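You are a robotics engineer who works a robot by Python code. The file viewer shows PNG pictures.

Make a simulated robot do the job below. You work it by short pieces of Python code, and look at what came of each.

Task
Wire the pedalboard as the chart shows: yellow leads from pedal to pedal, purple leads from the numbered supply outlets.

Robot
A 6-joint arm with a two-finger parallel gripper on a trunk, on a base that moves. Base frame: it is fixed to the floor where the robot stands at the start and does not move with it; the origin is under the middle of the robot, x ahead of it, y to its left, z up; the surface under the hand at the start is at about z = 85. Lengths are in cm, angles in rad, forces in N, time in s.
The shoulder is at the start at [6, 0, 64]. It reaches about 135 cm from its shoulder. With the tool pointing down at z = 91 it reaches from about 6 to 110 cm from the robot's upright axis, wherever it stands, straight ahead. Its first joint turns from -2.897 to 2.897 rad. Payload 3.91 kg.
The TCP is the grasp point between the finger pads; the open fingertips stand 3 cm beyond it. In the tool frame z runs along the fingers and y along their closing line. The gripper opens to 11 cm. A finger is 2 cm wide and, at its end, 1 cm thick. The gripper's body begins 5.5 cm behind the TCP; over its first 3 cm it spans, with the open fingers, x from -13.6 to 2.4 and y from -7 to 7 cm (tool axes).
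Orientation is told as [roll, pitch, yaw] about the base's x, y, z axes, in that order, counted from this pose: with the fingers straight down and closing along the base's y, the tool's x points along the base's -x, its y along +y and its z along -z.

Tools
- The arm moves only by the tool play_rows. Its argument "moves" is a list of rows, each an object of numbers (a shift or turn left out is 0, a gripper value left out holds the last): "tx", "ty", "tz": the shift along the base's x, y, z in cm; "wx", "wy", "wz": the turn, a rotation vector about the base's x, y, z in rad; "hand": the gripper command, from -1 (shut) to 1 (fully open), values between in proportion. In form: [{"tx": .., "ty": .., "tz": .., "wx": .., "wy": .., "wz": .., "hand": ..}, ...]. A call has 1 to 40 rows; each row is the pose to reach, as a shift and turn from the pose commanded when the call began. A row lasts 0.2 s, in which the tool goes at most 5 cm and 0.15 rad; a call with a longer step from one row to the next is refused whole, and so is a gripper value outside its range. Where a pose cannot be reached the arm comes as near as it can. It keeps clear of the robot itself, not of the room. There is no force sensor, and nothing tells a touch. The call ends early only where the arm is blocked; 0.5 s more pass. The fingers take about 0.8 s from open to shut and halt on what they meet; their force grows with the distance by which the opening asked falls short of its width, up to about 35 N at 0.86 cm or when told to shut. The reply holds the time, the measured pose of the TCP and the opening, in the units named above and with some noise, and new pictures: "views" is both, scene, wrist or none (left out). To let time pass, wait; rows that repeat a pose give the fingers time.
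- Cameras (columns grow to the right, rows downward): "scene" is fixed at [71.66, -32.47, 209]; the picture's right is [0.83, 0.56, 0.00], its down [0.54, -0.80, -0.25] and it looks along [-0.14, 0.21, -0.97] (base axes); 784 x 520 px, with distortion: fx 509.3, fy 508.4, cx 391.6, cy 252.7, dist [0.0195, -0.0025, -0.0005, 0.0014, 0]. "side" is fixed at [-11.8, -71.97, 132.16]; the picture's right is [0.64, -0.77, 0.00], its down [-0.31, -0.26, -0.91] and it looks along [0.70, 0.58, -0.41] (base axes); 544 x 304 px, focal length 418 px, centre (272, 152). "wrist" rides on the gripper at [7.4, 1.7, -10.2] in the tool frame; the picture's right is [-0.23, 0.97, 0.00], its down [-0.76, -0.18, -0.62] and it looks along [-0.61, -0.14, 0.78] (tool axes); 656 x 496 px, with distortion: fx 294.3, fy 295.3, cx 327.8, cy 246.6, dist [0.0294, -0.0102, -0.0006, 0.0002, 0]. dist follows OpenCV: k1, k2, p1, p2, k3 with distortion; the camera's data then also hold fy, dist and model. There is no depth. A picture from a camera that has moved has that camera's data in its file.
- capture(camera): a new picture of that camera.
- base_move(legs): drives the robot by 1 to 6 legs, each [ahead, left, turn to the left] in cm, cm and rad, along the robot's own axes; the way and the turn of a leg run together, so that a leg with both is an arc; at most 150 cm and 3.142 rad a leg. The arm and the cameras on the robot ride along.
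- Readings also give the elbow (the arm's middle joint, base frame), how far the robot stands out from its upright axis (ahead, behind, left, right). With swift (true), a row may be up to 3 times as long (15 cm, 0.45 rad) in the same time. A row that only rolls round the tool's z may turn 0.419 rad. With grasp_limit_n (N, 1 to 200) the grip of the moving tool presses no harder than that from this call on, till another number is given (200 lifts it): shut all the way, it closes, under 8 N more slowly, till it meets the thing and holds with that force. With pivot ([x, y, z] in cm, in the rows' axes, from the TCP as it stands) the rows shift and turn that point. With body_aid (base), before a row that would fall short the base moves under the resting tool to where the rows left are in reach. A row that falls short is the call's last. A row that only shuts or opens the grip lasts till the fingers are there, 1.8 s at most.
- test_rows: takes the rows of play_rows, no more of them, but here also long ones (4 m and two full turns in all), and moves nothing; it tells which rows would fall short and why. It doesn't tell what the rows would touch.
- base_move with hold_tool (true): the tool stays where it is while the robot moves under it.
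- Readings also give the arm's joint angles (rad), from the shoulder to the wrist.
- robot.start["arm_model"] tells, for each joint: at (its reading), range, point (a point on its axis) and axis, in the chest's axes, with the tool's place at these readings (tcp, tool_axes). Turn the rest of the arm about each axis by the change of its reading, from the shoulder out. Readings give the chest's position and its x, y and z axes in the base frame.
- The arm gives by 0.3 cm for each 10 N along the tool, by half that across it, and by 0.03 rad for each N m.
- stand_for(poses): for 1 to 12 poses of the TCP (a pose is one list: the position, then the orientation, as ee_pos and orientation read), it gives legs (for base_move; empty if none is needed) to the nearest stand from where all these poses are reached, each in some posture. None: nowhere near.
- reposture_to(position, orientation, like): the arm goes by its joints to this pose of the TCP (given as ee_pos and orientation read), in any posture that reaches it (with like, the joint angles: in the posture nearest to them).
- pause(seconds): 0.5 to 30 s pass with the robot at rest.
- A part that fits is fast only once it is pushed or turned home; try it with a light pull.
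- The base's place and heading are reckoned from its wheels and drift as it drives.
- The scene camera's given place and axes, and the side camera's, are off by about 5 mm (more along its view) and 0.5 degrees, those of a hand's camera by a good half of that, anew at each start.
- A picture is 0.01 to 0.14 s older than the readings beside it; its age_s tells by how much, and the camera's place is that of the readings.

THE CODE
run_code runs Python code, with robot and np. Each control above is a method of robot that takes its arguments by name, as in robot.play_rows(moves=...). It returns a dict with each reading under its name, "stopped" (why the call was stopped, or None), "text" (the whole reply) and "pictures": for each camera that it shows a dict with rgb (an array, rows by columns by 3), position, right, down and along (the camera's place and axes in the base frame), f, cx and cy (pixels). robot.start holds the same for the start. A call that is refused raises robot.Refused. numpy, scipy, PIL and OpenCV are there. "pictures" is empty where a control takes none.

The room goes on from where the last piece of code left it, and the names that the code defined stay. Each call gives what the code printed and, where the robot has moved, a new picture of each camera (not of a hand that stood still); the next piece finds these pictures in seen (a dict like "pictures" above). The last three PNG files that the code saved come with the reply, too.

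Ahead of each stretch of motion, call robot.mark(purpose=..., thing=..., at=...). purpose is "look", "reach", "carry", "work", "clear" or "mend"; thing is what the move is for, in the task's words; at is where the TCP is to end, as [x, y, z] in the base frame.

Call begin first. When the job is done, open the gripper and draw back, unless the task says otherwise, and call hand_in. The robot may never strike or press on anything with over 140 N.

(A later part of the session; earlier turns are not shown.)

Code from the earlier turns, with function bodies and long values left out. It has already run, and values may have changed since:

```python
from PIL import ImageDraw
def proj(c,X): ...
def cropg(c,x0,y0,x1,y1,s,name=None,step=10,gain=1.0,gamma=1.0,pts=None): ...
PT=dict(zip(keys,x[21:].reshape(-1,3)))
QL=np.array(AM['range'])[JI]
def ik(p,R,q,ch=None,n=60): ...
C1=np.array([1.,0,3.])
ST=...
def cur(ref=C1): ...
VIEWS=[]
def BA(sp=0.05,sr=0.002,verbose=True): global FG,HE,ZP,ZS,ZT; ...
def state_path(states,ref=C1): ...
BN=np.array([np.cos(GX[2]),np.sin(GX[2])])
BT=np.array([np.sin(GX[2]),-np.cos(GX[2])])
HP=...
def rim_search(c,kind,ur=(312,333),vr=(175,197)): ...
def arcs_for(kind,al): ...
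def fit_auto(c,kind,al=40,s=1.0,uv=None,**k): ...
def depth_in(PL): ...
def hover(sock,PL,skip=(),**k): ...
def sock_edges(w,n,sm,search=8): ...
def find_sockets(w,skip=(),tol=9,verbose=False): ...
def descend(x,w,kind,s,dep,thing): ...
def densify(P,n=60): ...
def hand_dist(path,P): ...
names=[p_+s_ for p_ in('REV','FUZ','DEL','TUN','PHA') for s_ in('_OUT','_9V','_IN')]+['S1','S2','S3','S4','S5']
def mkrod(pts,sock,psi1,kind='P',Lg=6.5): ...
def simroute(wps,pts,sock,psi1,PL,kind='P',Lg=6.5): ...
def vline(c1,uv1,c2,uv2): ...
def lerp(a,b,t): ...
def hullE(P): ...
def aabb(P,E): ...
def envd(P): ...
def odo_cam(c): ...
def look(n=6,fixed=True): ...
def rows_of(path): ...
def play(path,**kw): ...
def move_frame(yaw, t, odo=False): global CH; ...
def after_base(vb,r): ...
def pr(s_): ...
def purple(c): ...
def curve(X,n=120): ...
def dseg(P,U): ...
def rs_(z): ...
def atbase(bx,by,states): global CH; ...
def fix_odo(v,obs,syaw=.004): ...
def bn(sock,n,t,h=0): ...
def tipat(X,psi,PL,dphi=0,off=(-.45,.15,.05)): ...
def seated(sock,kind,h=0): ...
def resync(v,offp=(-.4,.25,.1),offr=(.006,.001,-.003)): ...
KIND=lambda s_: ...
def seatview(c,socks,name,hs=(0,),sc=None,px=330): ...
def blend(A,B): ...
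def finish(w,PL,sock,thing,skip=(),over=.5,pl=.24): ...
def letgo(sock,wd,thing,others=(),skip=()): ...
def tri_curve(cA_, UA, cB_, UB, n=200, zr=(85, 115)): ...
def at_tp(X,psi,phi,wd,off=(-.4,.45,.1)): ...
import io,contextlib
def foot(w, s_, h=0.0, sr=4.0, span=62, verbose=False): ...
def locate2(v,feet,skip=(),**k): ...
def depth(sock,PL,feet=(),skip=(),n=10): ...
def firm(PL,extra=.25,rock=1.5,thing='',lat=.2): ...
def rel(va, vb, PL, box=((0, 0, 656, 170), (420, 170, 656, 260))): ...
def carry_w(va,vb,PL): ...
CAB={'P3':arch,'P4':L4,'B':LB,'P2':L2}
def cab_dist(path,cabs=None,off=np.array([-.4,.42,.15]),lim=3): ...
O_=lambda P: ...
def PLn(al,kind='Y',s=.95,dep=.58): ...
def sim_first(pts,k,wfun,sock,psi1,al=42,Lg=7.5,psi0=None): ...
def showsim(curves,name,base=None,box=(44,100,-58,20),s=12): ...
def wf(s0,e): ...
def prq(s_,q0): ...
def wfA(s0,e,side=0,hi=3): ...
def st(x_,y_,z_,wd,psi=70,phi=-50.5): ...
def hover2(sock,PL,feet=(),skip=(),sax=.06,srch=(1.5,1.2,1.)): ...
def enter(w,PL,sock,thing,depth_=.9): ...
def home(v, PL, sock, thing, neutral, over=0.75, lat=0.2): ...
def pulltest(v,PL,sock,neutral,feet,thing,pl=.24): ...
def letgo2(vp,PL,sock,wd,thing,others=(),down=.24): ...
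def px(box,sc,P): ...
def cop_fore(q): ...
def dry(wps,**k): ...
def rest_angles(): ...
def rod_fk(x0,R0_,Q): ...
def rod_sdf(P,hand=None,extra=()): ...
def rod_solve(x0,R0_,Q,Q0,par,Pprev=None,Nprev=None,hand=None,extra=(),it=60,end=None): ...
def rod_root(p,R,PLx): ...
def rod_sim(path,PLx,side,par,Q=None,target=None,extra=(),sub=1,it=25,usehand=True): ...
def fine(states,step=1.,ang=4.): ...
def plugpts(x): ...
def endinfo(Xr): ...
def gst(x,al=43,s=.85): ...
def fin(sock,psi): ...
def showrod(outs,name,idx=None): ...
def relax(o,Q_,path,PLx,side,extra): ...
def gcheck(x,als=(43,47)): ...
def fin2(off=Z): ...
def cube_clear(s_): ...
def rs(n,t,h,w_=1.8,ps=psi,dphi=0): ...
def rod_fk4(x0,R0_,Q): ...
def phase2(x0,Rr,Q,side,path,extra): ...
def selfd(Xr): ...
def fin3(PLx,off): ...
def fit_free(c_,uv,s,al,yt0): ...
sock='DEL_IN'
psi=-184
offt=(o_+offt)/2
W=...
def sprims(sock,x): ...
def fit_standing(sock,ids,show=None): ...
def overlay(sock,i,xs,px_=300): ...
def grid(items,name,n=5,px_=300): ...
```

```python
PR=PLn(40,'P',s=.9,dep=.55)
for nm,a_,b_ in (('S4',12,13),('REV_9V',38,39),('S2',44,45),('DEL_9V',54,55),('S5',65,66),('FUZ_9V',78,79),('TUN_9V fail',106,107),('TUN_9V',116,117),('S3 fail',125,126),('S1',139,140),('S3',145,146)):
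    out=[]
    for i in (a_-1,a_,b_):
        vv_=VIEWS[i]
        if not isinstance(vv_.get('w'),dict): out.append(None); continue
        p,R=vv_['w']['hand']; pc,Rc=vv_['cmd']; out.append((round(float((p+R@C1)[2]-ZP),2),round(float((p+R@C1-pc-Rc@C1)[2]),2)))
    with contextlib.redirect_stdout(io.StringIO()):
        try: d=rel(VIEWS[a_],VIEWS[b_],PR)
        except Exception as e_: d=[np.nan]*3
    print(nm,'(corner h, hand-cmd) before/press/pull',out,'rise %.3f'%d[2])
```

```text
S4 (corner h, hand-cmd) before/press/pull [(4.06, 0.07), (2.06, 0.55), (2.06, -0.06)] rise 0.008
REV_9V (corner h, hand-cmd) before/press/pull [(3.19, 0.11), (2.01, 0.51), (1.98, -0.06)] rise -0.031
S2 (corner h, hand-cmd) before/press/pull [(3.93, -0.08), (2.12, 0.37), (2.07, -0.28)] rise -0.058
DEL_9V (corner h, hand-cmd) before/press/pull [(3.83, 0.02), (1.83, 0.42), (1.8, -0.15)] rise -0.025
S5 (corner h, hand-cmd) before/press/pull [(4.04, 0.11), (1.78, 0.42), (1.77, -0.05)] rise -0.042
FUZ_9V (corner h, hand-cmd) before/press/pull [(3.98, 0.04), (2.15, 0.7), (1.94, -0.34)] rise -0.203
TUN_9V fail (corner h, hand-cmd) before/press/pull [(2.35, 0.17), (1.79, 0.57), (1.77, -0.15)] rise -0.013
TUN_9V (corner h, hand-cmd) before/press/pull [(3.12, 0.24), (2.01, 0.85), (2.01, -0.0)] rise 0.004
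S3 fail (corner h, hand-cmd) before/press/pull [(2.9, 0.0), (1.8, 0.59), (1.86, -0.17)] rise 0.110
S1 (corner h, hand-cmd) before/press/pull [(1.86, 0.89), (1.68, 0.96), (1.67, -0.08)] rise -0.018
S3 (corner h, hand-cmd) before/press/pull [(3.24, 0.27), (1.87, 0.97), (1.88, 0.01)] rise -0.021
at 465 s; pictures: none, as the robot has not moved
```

```python
import time, inspect
print(cur())
print(W)
print({k:np.round(v,2).tolist() for k,v in PT.items()})
```

```text
[  77.295  -19.022   93.245 -184.      50.277    1.62 ]
[array([  76.829,  -19.07 ,   93.628, -184.   ,   50.277,    1.62 ]), array([  74.526,  -18.929,   95.546, -184.   ,   50.277,    1.62 ]), array([  69.5,  -18.6,  101.5, -184. ,   52. ,    2.5]), array([  57.5,  -17.5,  105. , -184. ,   60. ,   11. ])]
{'P1a_b': [45.74, -48.68, 85.83], 'P1b_b': [49.78, -49.12, 85.85], 'Y1a_b': [53.85, -21.72, 85.96], 'Y1b_b': [58.11, -21.78, 85.98], 'Y2a_b': [49.44, -6.11, 85.98], 'Y2b_b': [53.47, -6.9, 85.96], 'Y3a_b': [62.96, -50.44, 85.99], 'Y3b_b': [63.28, -46.27, 85.99], 'P1a_t': [45.41, -50.8, 85.84], 'P1b_t': [49.53, -51.23, 85.88], 'Y1a_t': [53.85, -17.55, 85.86], 'Y1b_t': [58.46, -17.62, 86.32], 'Y2a_t': [48.79, -10.51, 86.39], 'Y2b_t': [52.79, -11.17, 85.84], 'Y3a_t': [58.55, -50.13, 85.79], 'Y3b_t': [58.89, -45.64, 86.37], 'P1a_r': [46.07, -46.4, 85.78], 'P1b_r': [50.05, -46.85, 85.82], 'Y1a_r': [53.83, -23.97, 85.91], 'Y1b_r': [57.98, -23.96, 85.82], 'corner': [43.14, -52.99, 85.15], 'REV_OUT': [78.35, 6.52, 91.64], 'REV_9V': [78.12, 3.64, 91.64], 'REV_IN': [77.9, 0.76, 91.64], 'FUZ_OUT': [77.59, -3.2, 91.64], 'FUZ_9V': [77.37, -6.08, 91.64], 'FUZ_IN': [77.14, -8.97, 91.64], 'DEL_OUT': [76.83, -12.93, 91.64], 'DEL_9V': [76.61, -15.81, 91.64], 'DEL_IN': [76.38, -18.69, 91.64], 'TUN_OUT': [76.07, -22.65, 91.64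], 'TUN_9V': [75.85, -25.53, 91.64], 'TUN_IN': [75.62, -28.42, 91.64], 'PHA_OUT': [75.32, -32.38, 91.64], 'PHA_9V': [75.09, -35.26, 91.64], 'PHA_IN': [74.87, -38.14, 91.64], 'S1': [88.21, -9.22, 91.64], 'S2': [87.84, -13.98, 91.64], 'S3': [87.46, -18.74, 91.64], 'S4': [87.09, -23.5, 91.64], 'S5': [86.72, -28.27, 91.64], 'P1a_e': [45.94, -47.36, 85.82], 'P1a_f': [45.53, -50.01, 85.82], 'P1b_e': [49.93, -47.79, 85.84], 'P1b_f': [49.63, -50.45, 85.85]}
at 465 s; pictures: none, as the robot has not moved
```

```python
from PIL import Image
def cap(cam,n=6):
    ims=[];p=None
    for i in range(n):
        r=robot.capture(camera=cam); p=r['pictures'][cam]; ims.append(p['rgb'].astype(float))
    q=dict(p); q['rgb']=np.clip(np.mean(ims,0),0,255).astype(np.uint8); return q
cs=cap('scene'); cw=cap('wrist'); cd=cap('side')
Image.fromarray(cs['rgb']).resize((1568,1040),Image.LANCZOS).save('a_scene.png')
Image.fromarray(cw['rgb']).resize((1312,992),Image.LANCZOS).save('a_wrist.png')
Image.fromarray(cd['rgb']).resize((1632,912),Image.LANCZOS).save('a_side.png')
```

```text
at 465 s; pictures: a_scene.png, a_wrist.png, a_side.png
```

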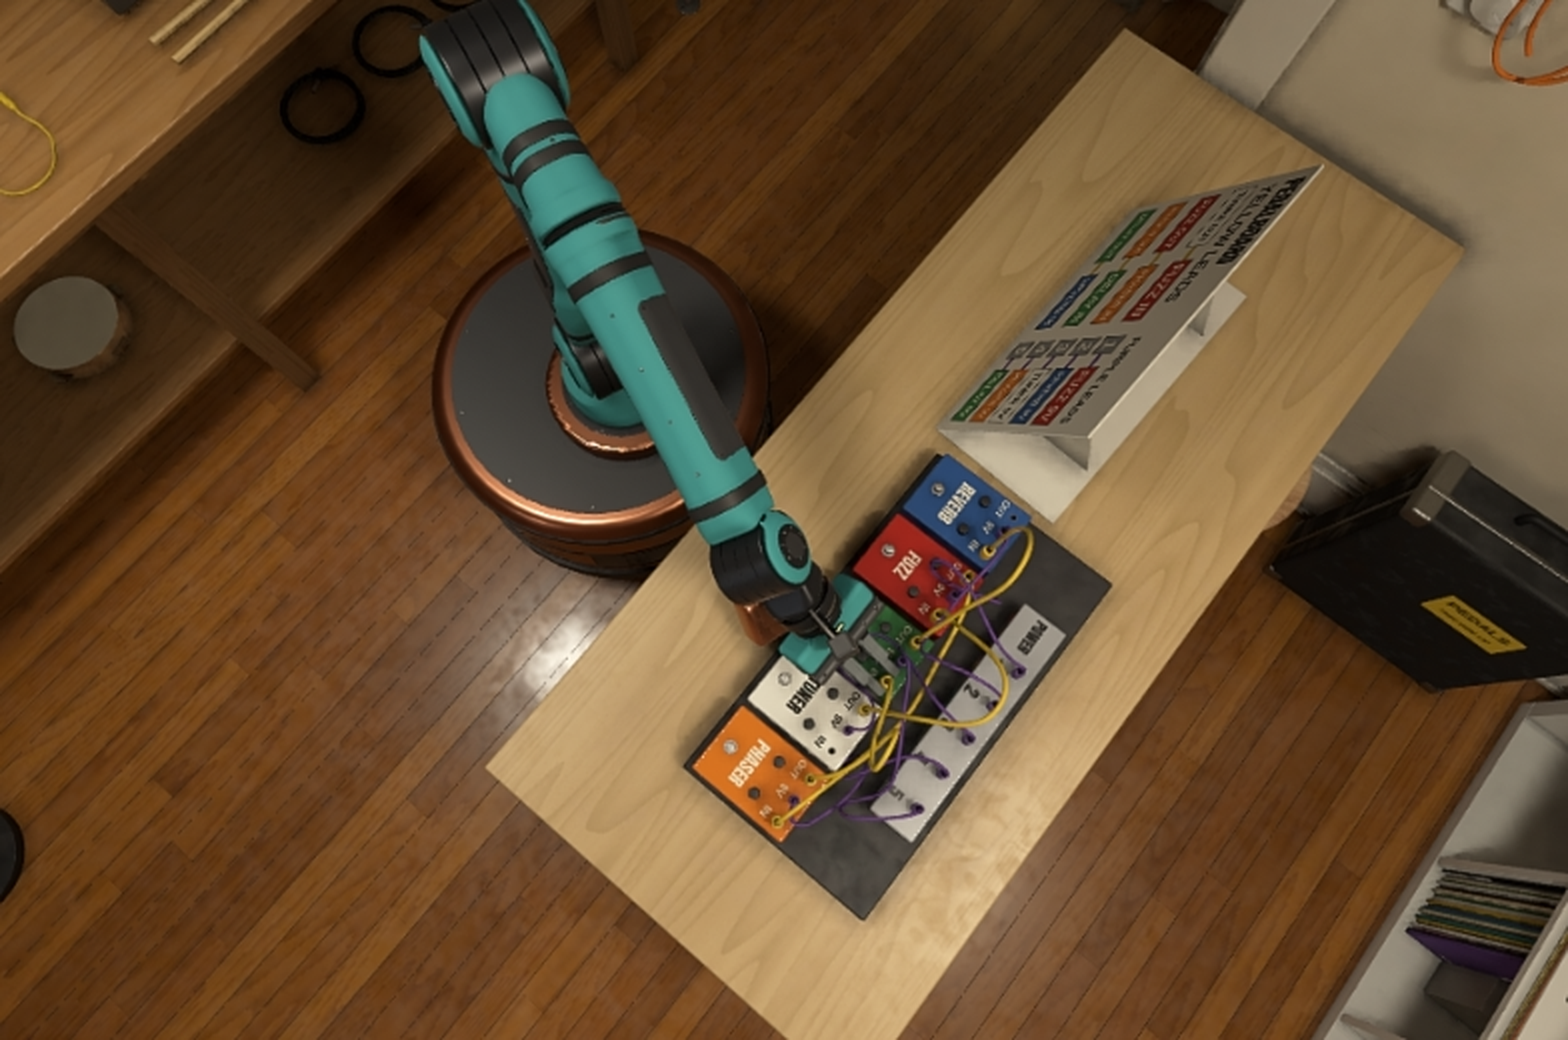

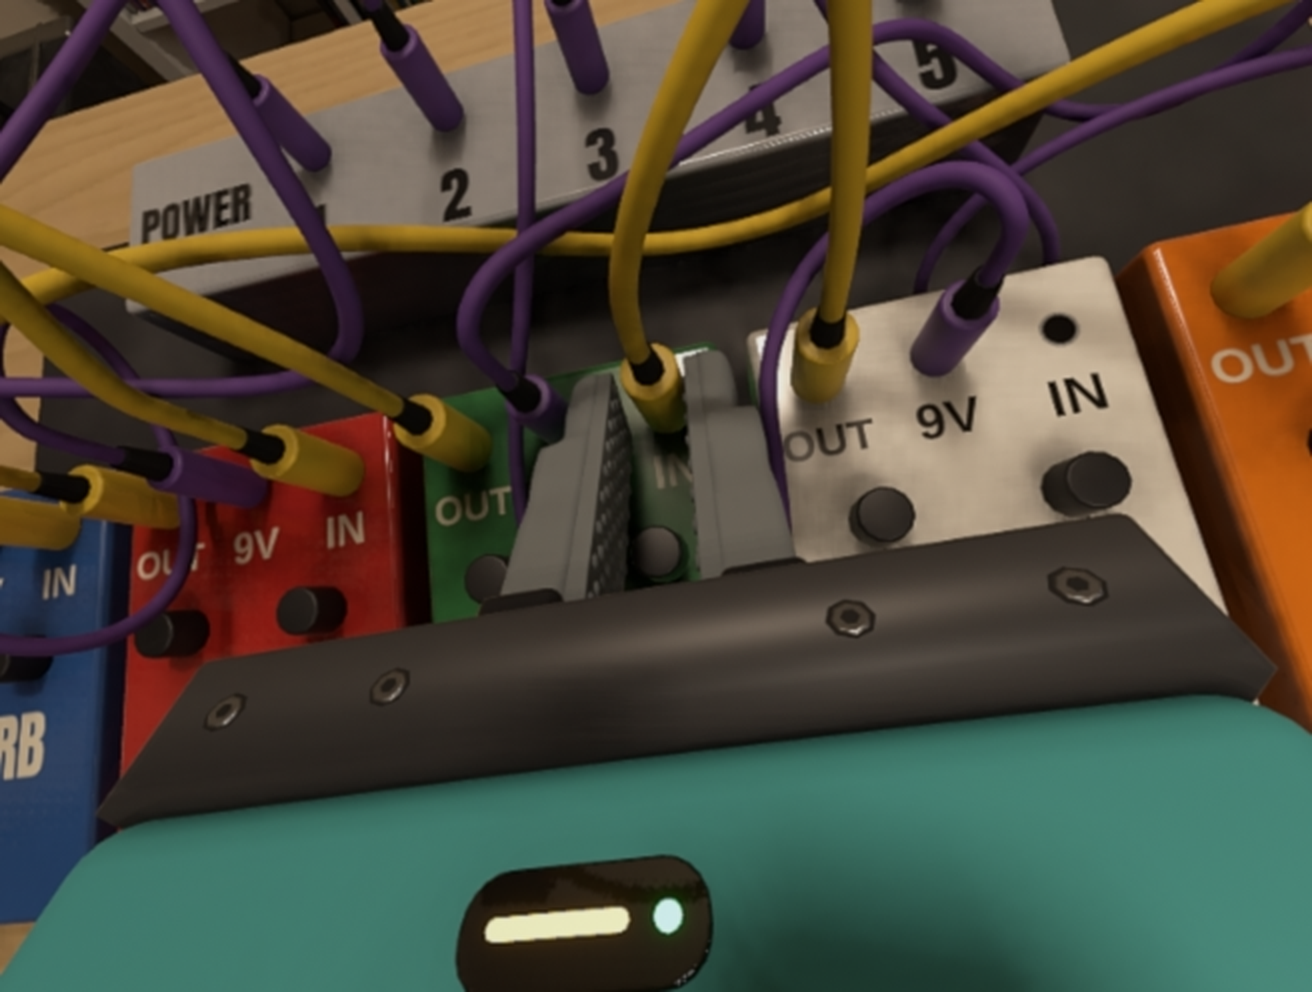

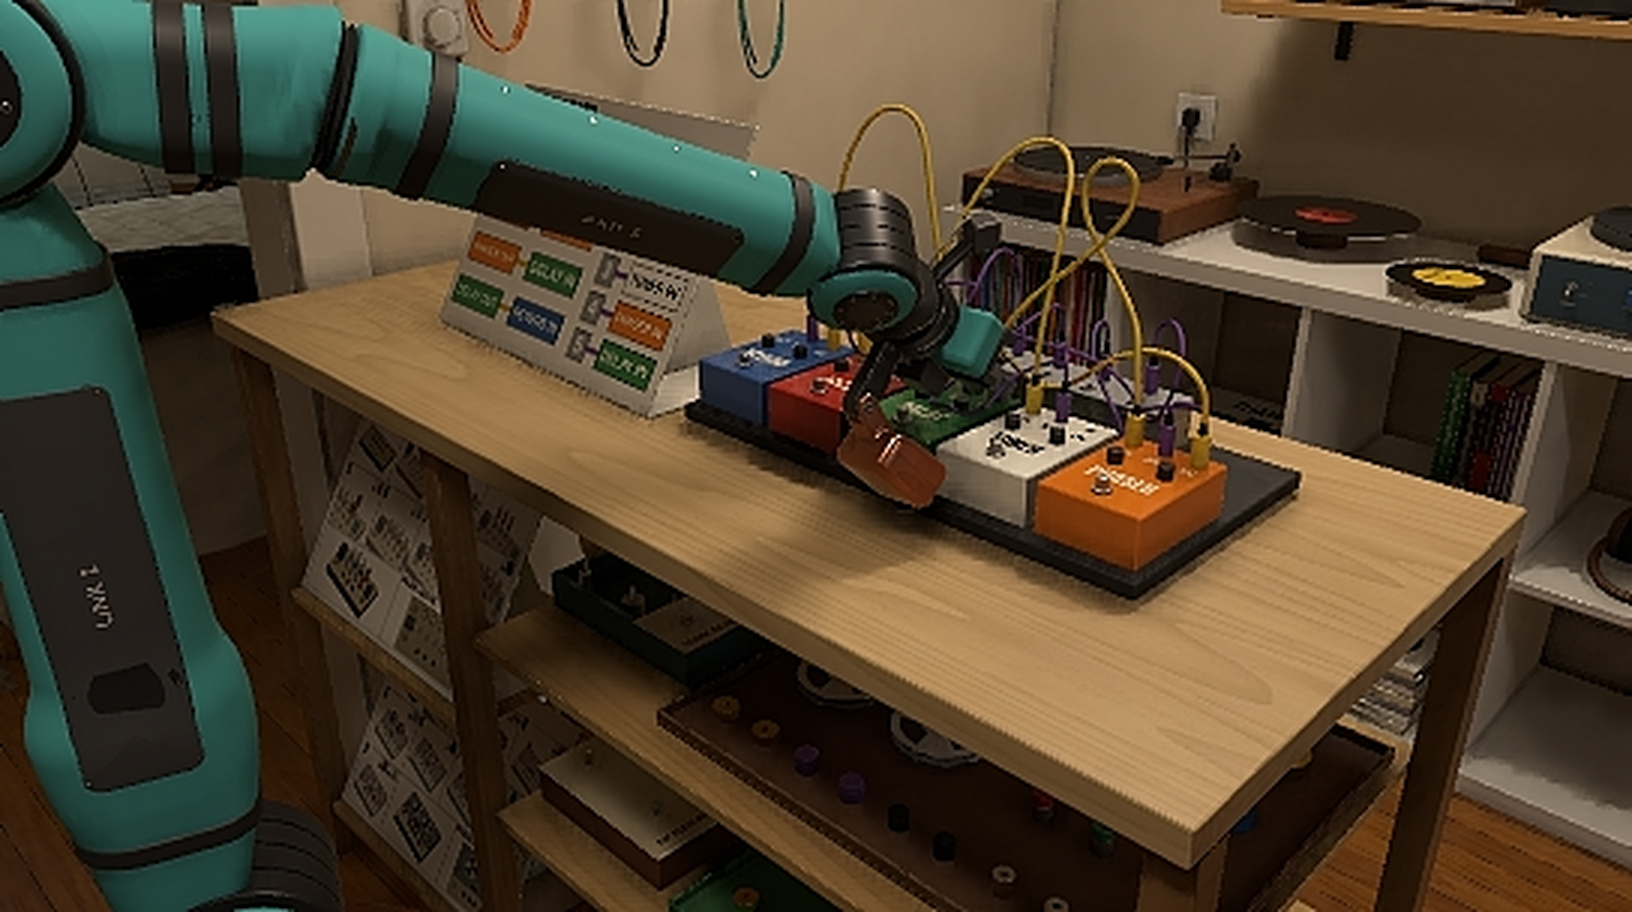

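```python
def fs(s,ids,tag=''):
    ids=[i for i in ids if 'w' in VIEWS[i]]
    try:
        print(tag,ids[0],'-',ids[-1],end=' : '); return fit_standing(s,ids)
    except Exception as e: print(s,'fail',repr(e)[:60])
t0=time.time()
fs('TUN_9V',[111,112],'loose')
fs('S3',[135,136,137,138,139,140,141,142],'loose')
fs('FUZ_9V',[157,158,159],'before')
fs('FUZ_9V',range(176,182),'after')
fs('FUZ_9V',range(185,190),'after')
fs('FUZ_9V',range(190,196),'after')
fs('FUZ_9V',range(209,215),'after')
fs('DEL_9V',range(176,179),'before')
fs('DEL_9V',[185,186,190,191],'aslant')
fs('DEL_9V',[199,209,210,211],'mended')
print(time.time()-t0)
```

```text
loose 111 - 112 : TUN_9V 2 views dz 0.20 lean x 3.5 y -0.5 deg
loose 135 - 142 : S3 8 views dz 0.27 lean x 0.2 y -1.8 deg
before 157 - 159 : FUZ_9V 3 views dz 1.92 lean x -3.8 y -4.2 deg
after 176 - 181 : FUZ_9V 6 views dz 0.40 lean x -0.3 y 0.3 deg
after 185 - 189 : FUZ_9V 5 views dz 0.28 lean x 0.3 y 3.7 deg
after 190 - 195 : FUZ_9V 6 views dz 0.38 lean x 0.4 y -0.2 deg
after 209 - 214 : FUZ_9V 6 views dz 0.31 lean x 1.5 y 0.3 deg
before 176 - 178 : DEL_9V 3 views dz 0.08 lean x 0.2 y -0.3 deg
aslant 185 - 191 : DEL_9V 2 views dz 0.11 lean x -0.4 y -5.2 deg
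mended 199 - 211 : DEL_9V 4 views dz 0.03 lean x 0.9 y -0.6 deg
33.302422285079956
at 465 s; pictures: none, as the robot has not moved
```

```python
ids=[157,162,176,177,185,186,189,190,209,214]
xs=[[0,0,0,0,0],[.08,0,np.radians(3.5),0,0],[.35,0,0,0,0]]
for part,(a_,b_) in enumerate([(0,5),(5,10)]):
    I=Image.new('RGB',(330*5,330*3))
    for j,i in enumerate(ids[a_:b_]):
        for k,im in enumerate(overlay('FUZ_9V',i,xs)):
            ImageDraw.Draw(im).text((3,3),'%d m%d'%(i,k),fill=(0,255,255)); I.paste(im,(330*j,330*k))
    I.save('f%d.png'%part)
```

```text
at 465 s; pictures: f0.png, f1.png
```

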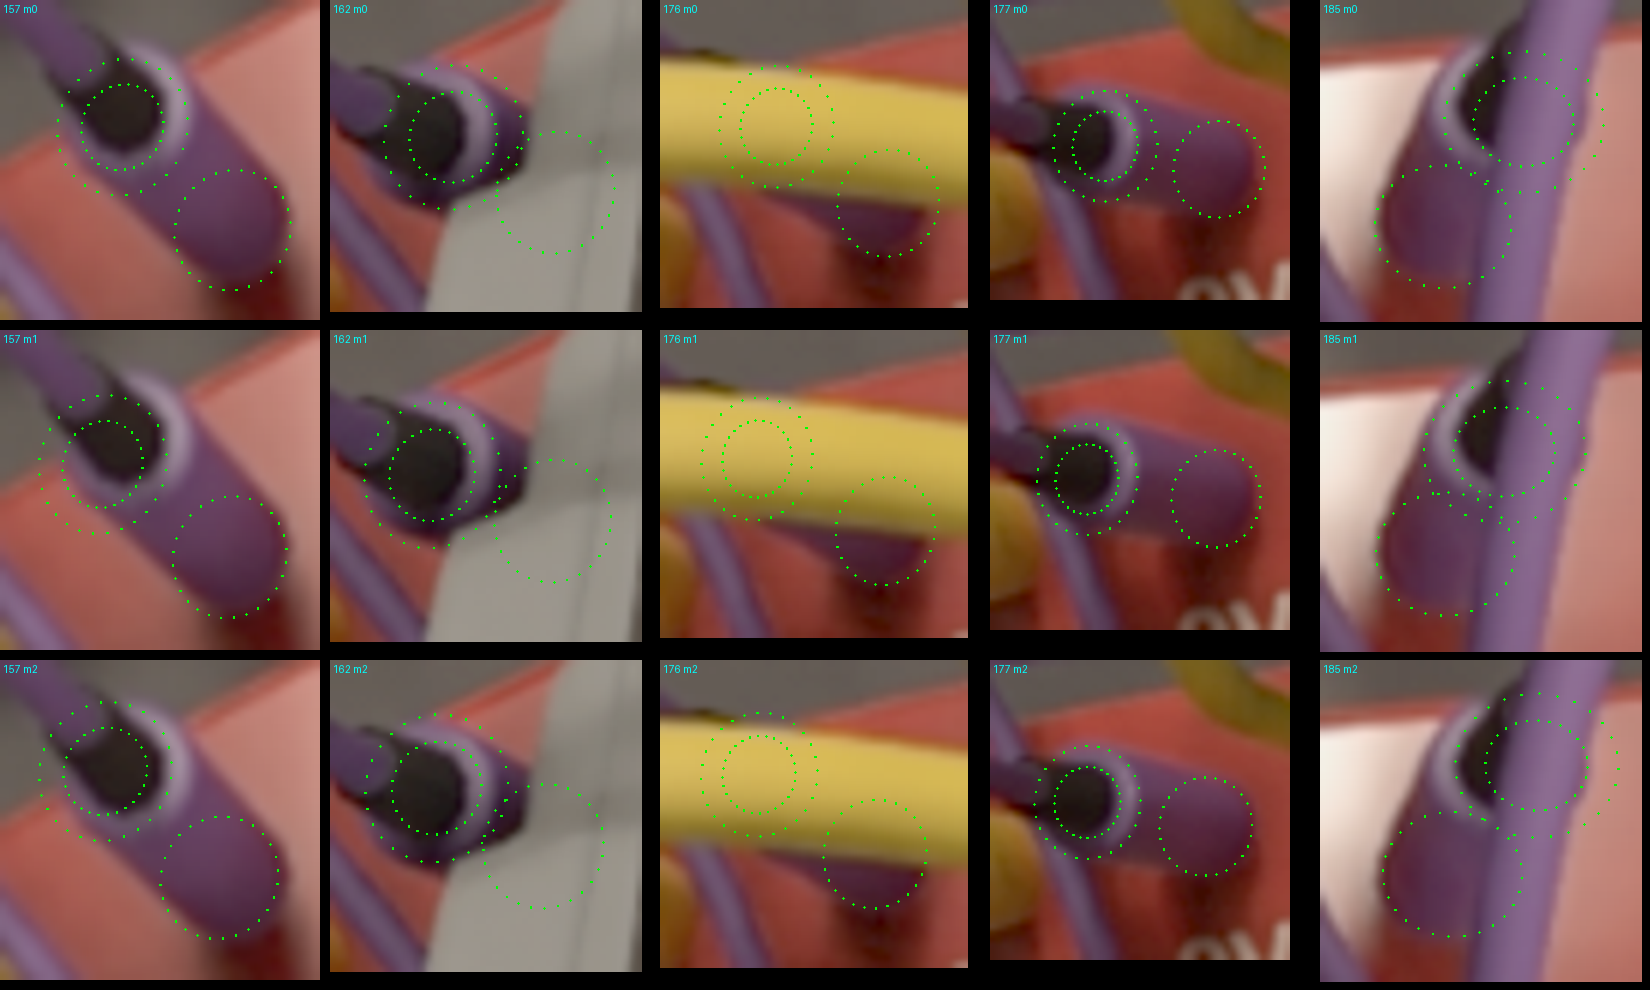

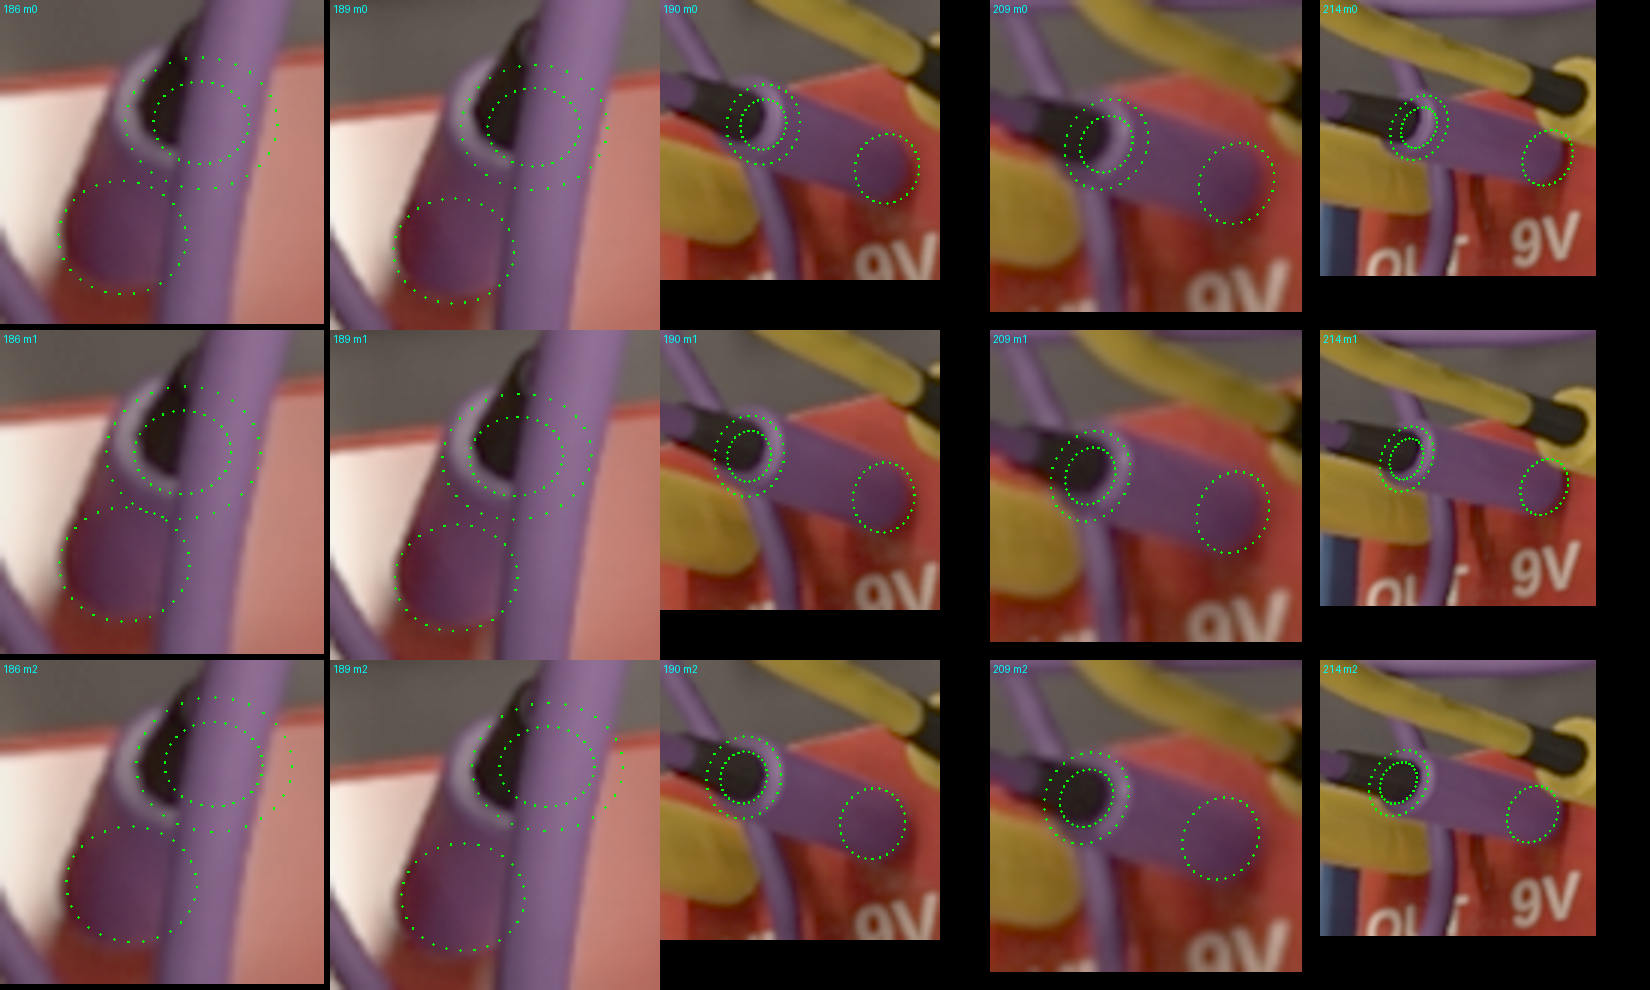

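```python
t0=time.time()
fs('FUZ_9V',[177,178,181,185,186,189,190],'joint')
fs('S2',[122,123,124,125,135,136,138,141,142,143,147],'near')
fs('S2',[157,158,167,168,176,177,185,190,209,210],'far')
fs('S5',[122,123,124,142,143,144,147],'near')
fs('S5',[92,95,111,167,168,199,200,209],'far')
print(time.time()-t0)
```

```text
joint 177 - 190 : FUZ_9V 7 views dz 0.31 lean x 0.9 y 1.0 deg
near 122 - 147 : S2 11 views dz 0.17 lean x 0.1 y -0.6 deg
far 157 - 210 : S2 4 views dz 0.03 lean x 1.1 y 1.3 deg
near 122 - 147 : S5 7 views dz 0.05 lean x 1.2 y 0.7 deg
far 92 - 209 : S5 3 views dz 0.12 lean x 0.6 y 1.0 deg
30.030711889266968
at 465 s; pictures: none, as the robot has not moved
```

```python
t0=time.time()
fs('S1',[142,143,144,147],'near')
fs('S1',[157,158,176,177,185,190,209,210],'far')
fs('S4',[122,123,124,135,136,142,143,147],'near')
fs('S4',[157,167,168,176,177,190,199,209,210],'far')
fs('S3',[157,158,167,168,176,177,190,199,209,210],'far')
fs('REV_9V',[75,77,157,185,186],'')
fs('PHA_9V',[92,95,111,167,168,199,200],'')
fs('TUN_9V',[148,167,168,190,199,200,209,210],'')
print(time.time()-t0)
```

```text
near 142 - 147 : S1 0 views dz 0.00 lean x 0.0 y 0.0 deg
far 157 - 210 : S1 4 views dz 0.01 lean x -0.7 y -1.4 deg
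near 122 - 147 : S4 7 views dz -0.01 lean x -0.2 y 0.4 deg
far 157 - 210 : S4 4 views dz 0.01 lean x 0.7 y 1.7 deg
far 157 - 210 : S3 4 views dz 0.03 lean x -0.5 y 0.0 deg
 75 - 186 : REV_9V 4 views dz 0.04 lean x 1.1 y 0.5 deg
 92 - 200 : PHA_9V 7 views dz -0.05 lean x 0.7 y 1.9 deg
 148 - 210 : TUN_9V 7 views dz 0.00 lean x 0.3 y -0.8 deg
23.96617317199707
at 465 s; pictures: none, as the robot has not moved
```

```python
def ov(sock,ids,xs,name):
    I=Image.new('RGB',(330*len(ids),330*len(xs)))
    for j,i in enumerate(ids):
        try:
            for k,im in enumerate(overlay(sock,i,xs)):
                ImageDraw.Draw(im).text((3,3),'%s %d m%d'%(sock,i,k),fill=(0,255,255)); I.paste(im,(330*j,330*k))
        except Exception as e: print(i,repr(e)[:50])
    I.save(name)
ov('S2',[123,136,141,142,147],[[0,0,0,0,0],[.17,0,0,0,0]],'f0.png')
ov('S2',[158,177,185,190,214],[[0,0,0,0,0],[.17,0,0,0,0]],'f1.png')
ov('S5',[123,142,147,199,200],[[0,0,0,0,0],[.15,0,0,0,0]],'f2.png')
```

```text
at 465 s; pictures: f0.png, f1.png, f2.png
```

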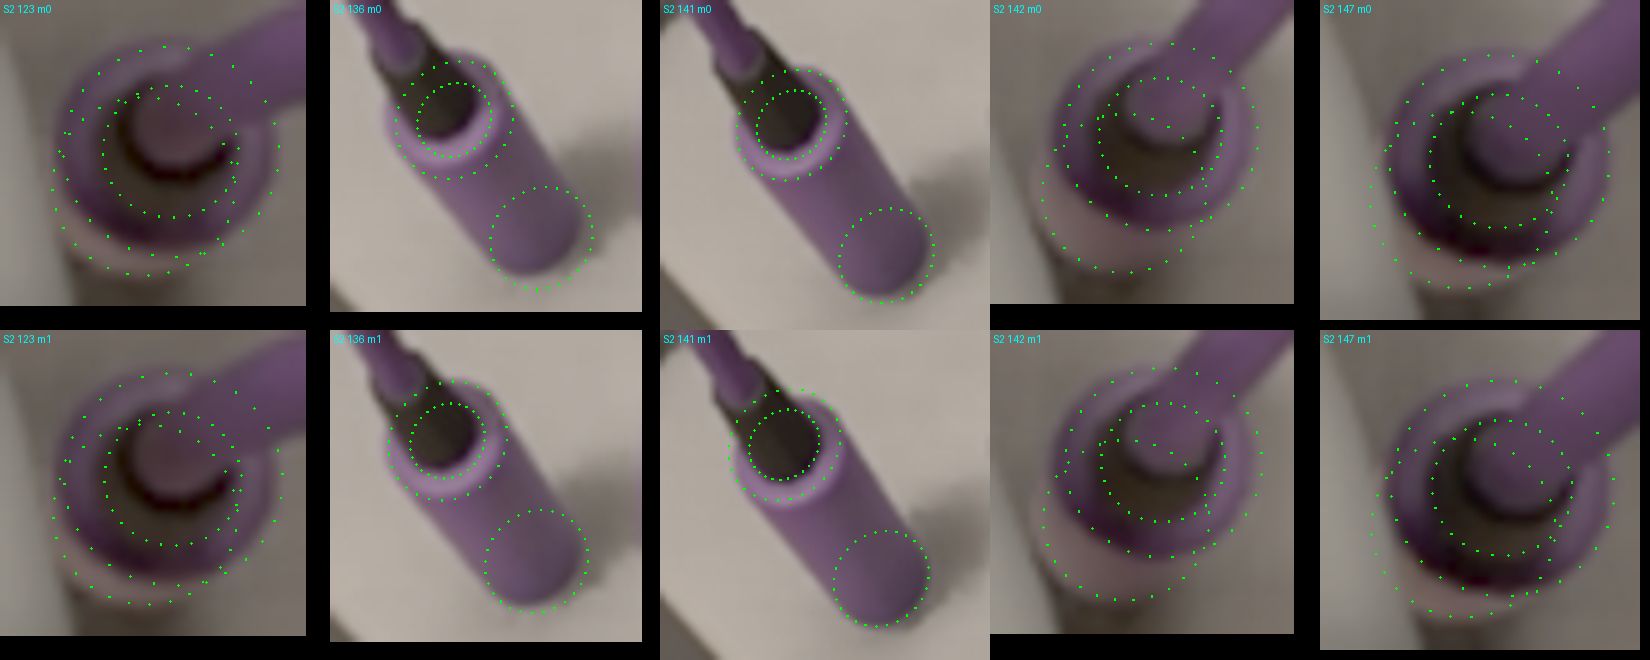

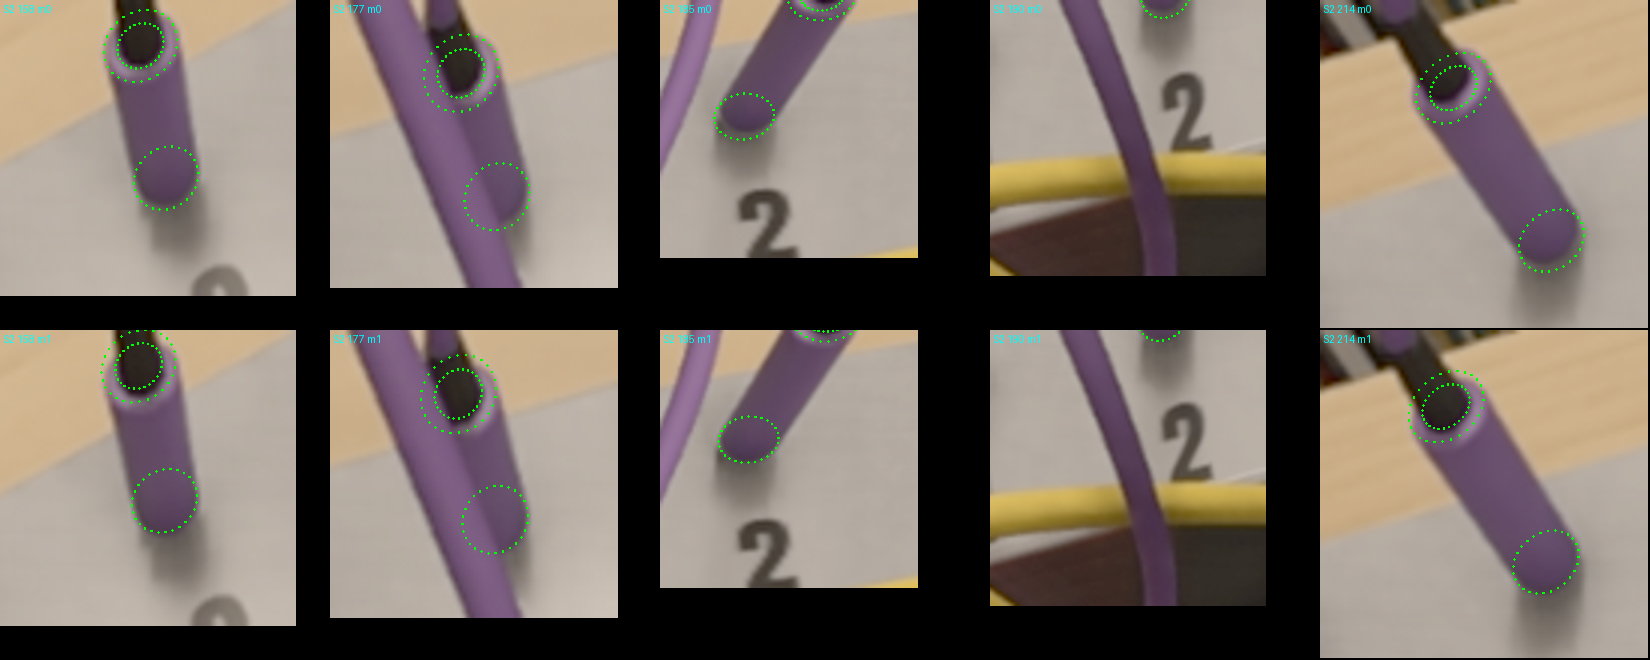

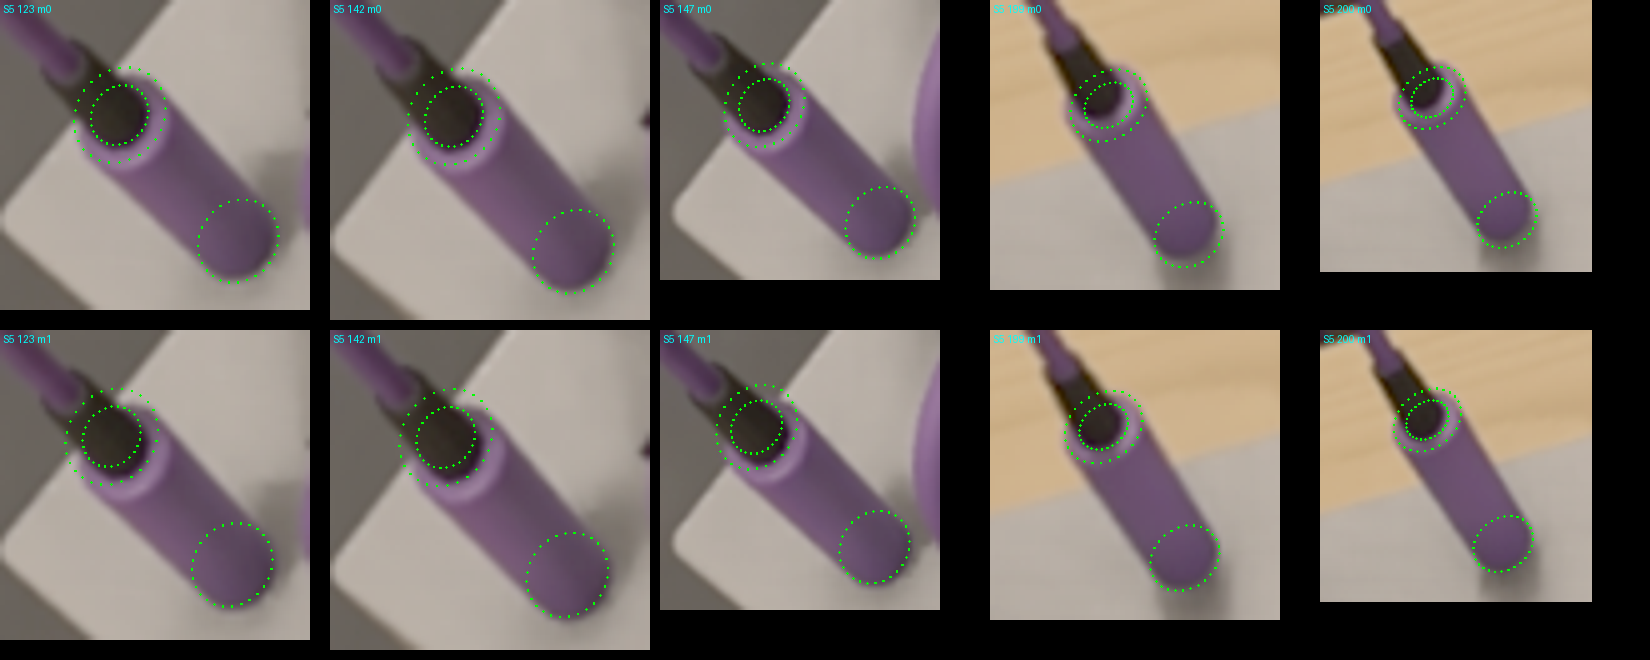

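```python
print({k:(np.round(np.array(v),1).tolist() if len(v)<14 else np.round(np.array(v)[::max(1,len(v)//12)],1).tolist()) for k,v in CAB.items()})
print(sock,psi,PR,offt)
def big(i,name,box=(0,0,656,340),z=2):
    c=VIEWS[i]['w']; cropg(c,*box,z,gamma=.7,step=50).save(name)
big(185,'f0.png'); big(190,'f1.png'); big(209,'f2.png')
```

```text
{'P3': [[78.2, 3.3, 95.4], [78.3, 2.2, 98.2], [79.2, -0.5, 99.3], [78.8, -3.5, 99.1], [78.1, -6.5, 98.3], [77.3, -9.4, 97.7], [76.5, -12.2, 98.7], [76.8, -13.5, 101.3], [78.8, -13.8, 103.6], [81.8, -13.5, 103.8], [84.7, -13.4, 102.9], [86.7, -13.7, 100.6], [87.6, -13.9, 97.6], [87.7, -14.0, 94.5]], 'P4': [[77.4, -6.4, 95.5], [78.5, -6.2, 97.8], [80.5, -5.0, 96.4], [81.1, -3.9, 93.8], [78.5, -4.4, 93.0], [75.7, -4.7, 93.3], [73.5, -4.5, 95.0], [73.7, -4.3, 97.8], [76.2, -4.7, 99.2], [78.7, -5.9, 99.6], [81.2, -7.4, 99.2], [83.7, -8.8, 98.8], [86.4, -9.6, 98.2], [87.8, -9.3, 95.9]], 'B': [[77.1, -3.8, 95.6], [77.8, -5.0, 98.5], [78.7, -8.1, 99.1], [79.2, -11.3, 98.4], [79.8, -14.2, 96.7], [80.3, -16.8, 94.7], [80.6, -19.7, 93.0], [80.0, -22.9, 93.3], [79.1, -25.5, 95.2], [78.2, -28.0, 97.3], [77.1, -30.8, 98.9], [76.1, -33.8, 99.8], [75.4, -36.8, 98.7], [74.7, -38.0, 95.7]], 'P2': [[76.6, -16.0, 95.6], [77.5, -17.1, 97.7], [79.0, -19.4, 97.2], [80.4, -21.8, 96.6], [81.8, -24.2, 95.9], [83.0, -26.5, 94.8], [83.5, -28.6, 93.0], [82.2, -30.8, 92.2], [80.4, -32.5, 93.6], [80.2, -33.1, 96.1], [81.7, -32.3, 98.3], [83.9, -30.8, 99.2], [85.7, -29.0, 98.4], [86.4, -28.4, 95.8]], 'P5': [[76.0, -25.5, 95.1], [77.3, -24.0, 96.9], [76.3, -21.6, 97.8], [73.8, -20.4, 98.6], [71.2, -19.3, 99.1], [70.5, -16.7, 99.3], [71.1, -14.4, 97.8], [73.2, -13.8, 96.1], [75.9, -14.6, 95.7], [78.4, -15.9, 96.4], [80.9, -17.0, 97.1], [83.4, -18.0, 98.0], [86.2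, -18.6, 97.9], [87.2, -18.4, 95.3]], 'A': [[77.2, -9.0, 95.2], [77.6, -9.3, 98.5], [78.2, -9.9, 101.8], [79.2, -10.7, 105.0], [80.3, -11.6, 108.1], [81.4, -12.9, 111.1], [82.3, -15.0, 113.5], [82.5, -18.2, 113.4], [80.9, -20.2, 111.2], [79.4, -21.2, 108.3], [78.1, -21.8, 105.2], [76.9, -22.5, 102.1], [76.1, -22.9, 98.8], [76.0, -22.7, 95.4]]}
DEL_IN -184 {'E': array([1.157, 0.   , 1.957]), 'a': array([-0.643,  0.   ,  0.766]), 'tip': array([-1.093,  0.   ,  4.638]), 'tilt': 0.0, 'kind': 'P', 'al': 40} [-0.495  0.381  0.238]
at 465 s; pictures: f0.png, f1.png, f2.png
```

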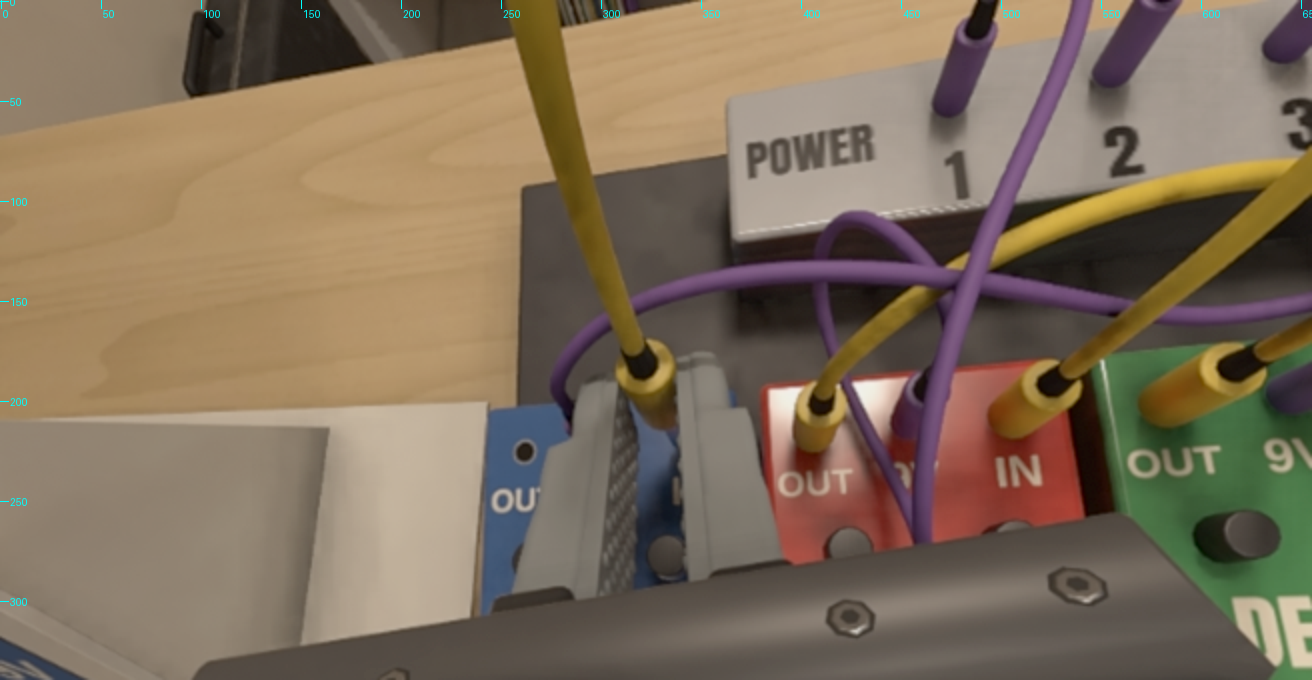

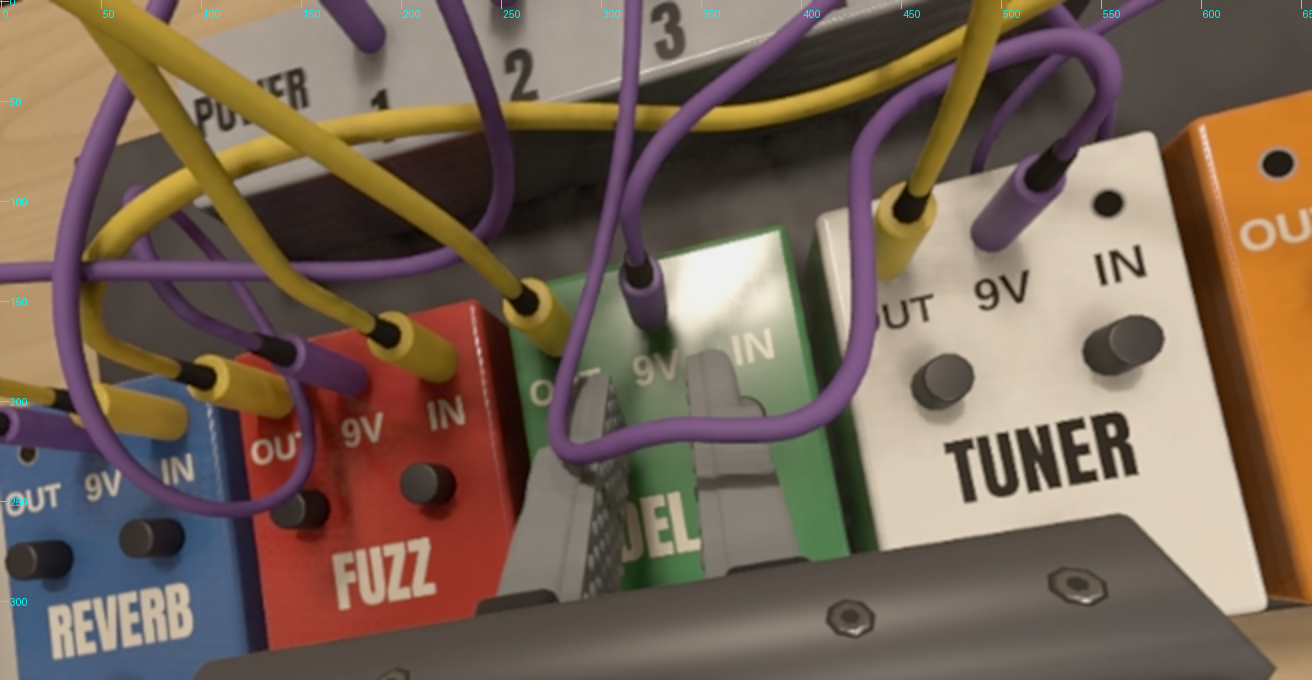

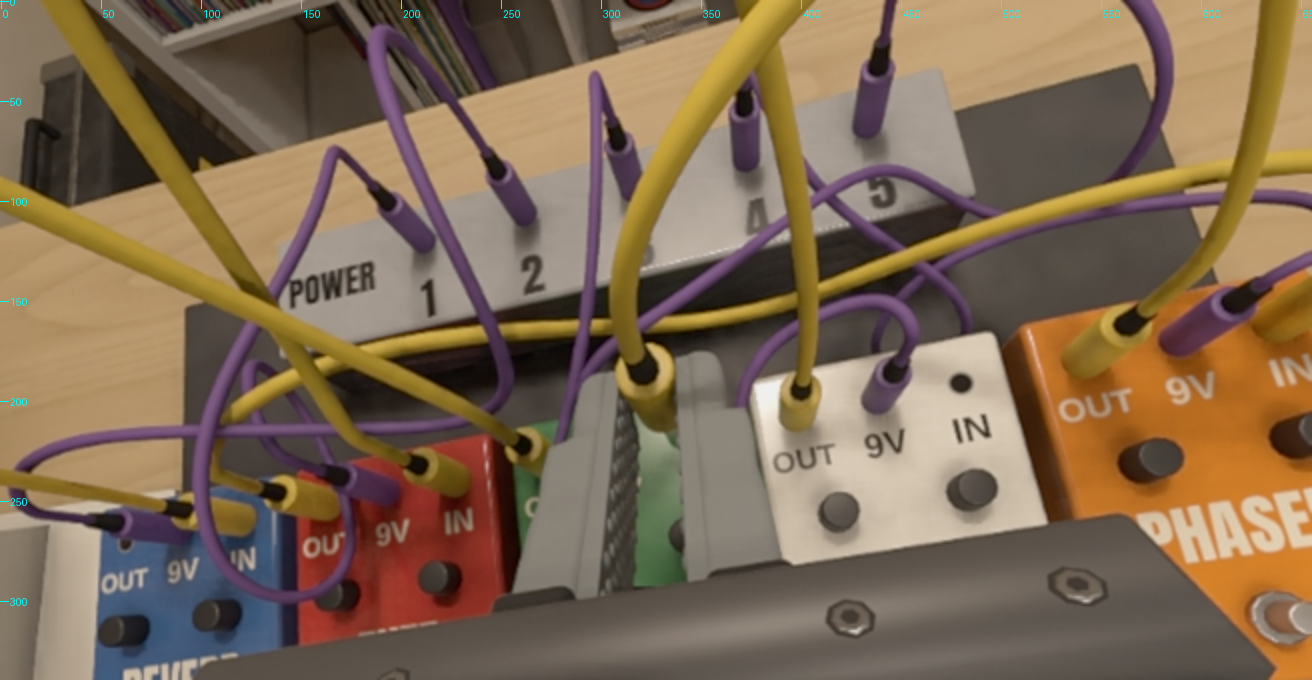

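```python
print(BN,BT,HP.keys())
sock='FUZ_9V'; PR=PLn(42,'P',s=.85,dep=.55); offt=np.array([-.5,.42,.24]); thing='purple lead at FUZZ 9V'
for ps in (-184.5,-182,-180):
    for a_ in ((-5,-1.3,1.3),(0,.08,0)):
        s_=rs(*a_,1.6,ps=ps); prq(s_,ST['q'])
        path=state_path([s_]); q,e=ik(path[0][0],path[0][1],ST['q'],n=300); print('  cop_fore %.1f'%cop_fore(q))
print(ST['q'],QL)
```

```text
[ 0.997 -0.078] [-0.078 -0.997] dict_keys(['body', 'copper', 'cam'])
[  73.5   -4.9   94.5 -184.5   42.     1.6] q [ 0.17 -0.24  2.1   0.12  0.55  2.96] marg 0.04 err 0.0 {'finger-pedals': 1.6, 'finger-knobs': 0.4} {'P4-fing': (0.2, 0)}
  cop_fore 6.3
[  78.4   -6.6   93.2 -184.5   42.     1.6] q [ 0.19 -0.15  2.05  0.16  0.52  2.92] marg 0.08 err 0.0 {'copper-pedals': 1.5, 'finger-pedals': 0.3, 'finger-knobs': 1.2, 'finger-plugs': -0.2} {'P4-body': (1.8, 0), 'P4-fing': (-0.4, 0), 'B-fing': (0.5, 0), 'P5-body': (1.2, 0), 'A-fing': (0.6, 0)}
  cop_fore 6.3
[  73.5   -4.8   94.5 -182.    42.     1.6] q [ 0.19 -0.24  2.1   0.2   0.56  2.86] marg 0.15 err 0.0 {'finger-pedals': 1.6, 'finger-knobs': 0.5} {'P4-fing': (0.2, 0)}
  cop_fore 6.3
[  78.4   -6.6   93.2 -182.    42.     1.6] q [ 0.2  -0.15  2.04  0.23  0.53  2.81] marg 0.19 err 0.0 {'copper-pedals': 1.3, 'finger-pedals': 0.3, 'finger-knobs': 1.2, 'finger-plugs': -0.3} {'P4-body': (1.9, 0), 'P4-fing': (-0.4, 0), 'B-fing': (0.6, 0), 'P5-body': (0.9, 0), 'A-fing': (0.5, 0)}
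  cop_fore 6.3
[  73.5   -4.8   94.5 -180.    42.     1.6] q [ 0.2  -0.24  2.1   0.25  0.57  2.77] marg 0.23 err 0.0 {'finger-pedals': 1.6, 'finger-knobs': 0.5} {'P4-fing': (0.2, 0)}
  cop_fore 6.3
[  78.4   -6.6   93.2 -180.    42.     1.6] q [ 0.21 -0.14  2.04  0.29  0.54  2.73] marg 0.27 err 0.0 {'copper-pedals': 1.2, 'finger-pedals': 0.3, 'finger-knobs': 1.1, 'finger-plugs': -0.3} {'P4-body': (1.9, 0), 'P4-fing': (-0.3, 0), 'B-fing': (0.7, 0), 'P5-body': (0.6, 0), 'A-fing': (0.4, 0)}
  cop_fore 6.3
[ 0.445 -0.138  2.08   0.714  0.454  2.234] [[-2.862  2.862]
 [-1.466  2.059]
 [ 0.035  2.566]
 [-2.862  2.862]
 [-2.007  2.007]
 [-3.002  3.002]]
at 465 s; pictures: none, as the robot has not moved
```

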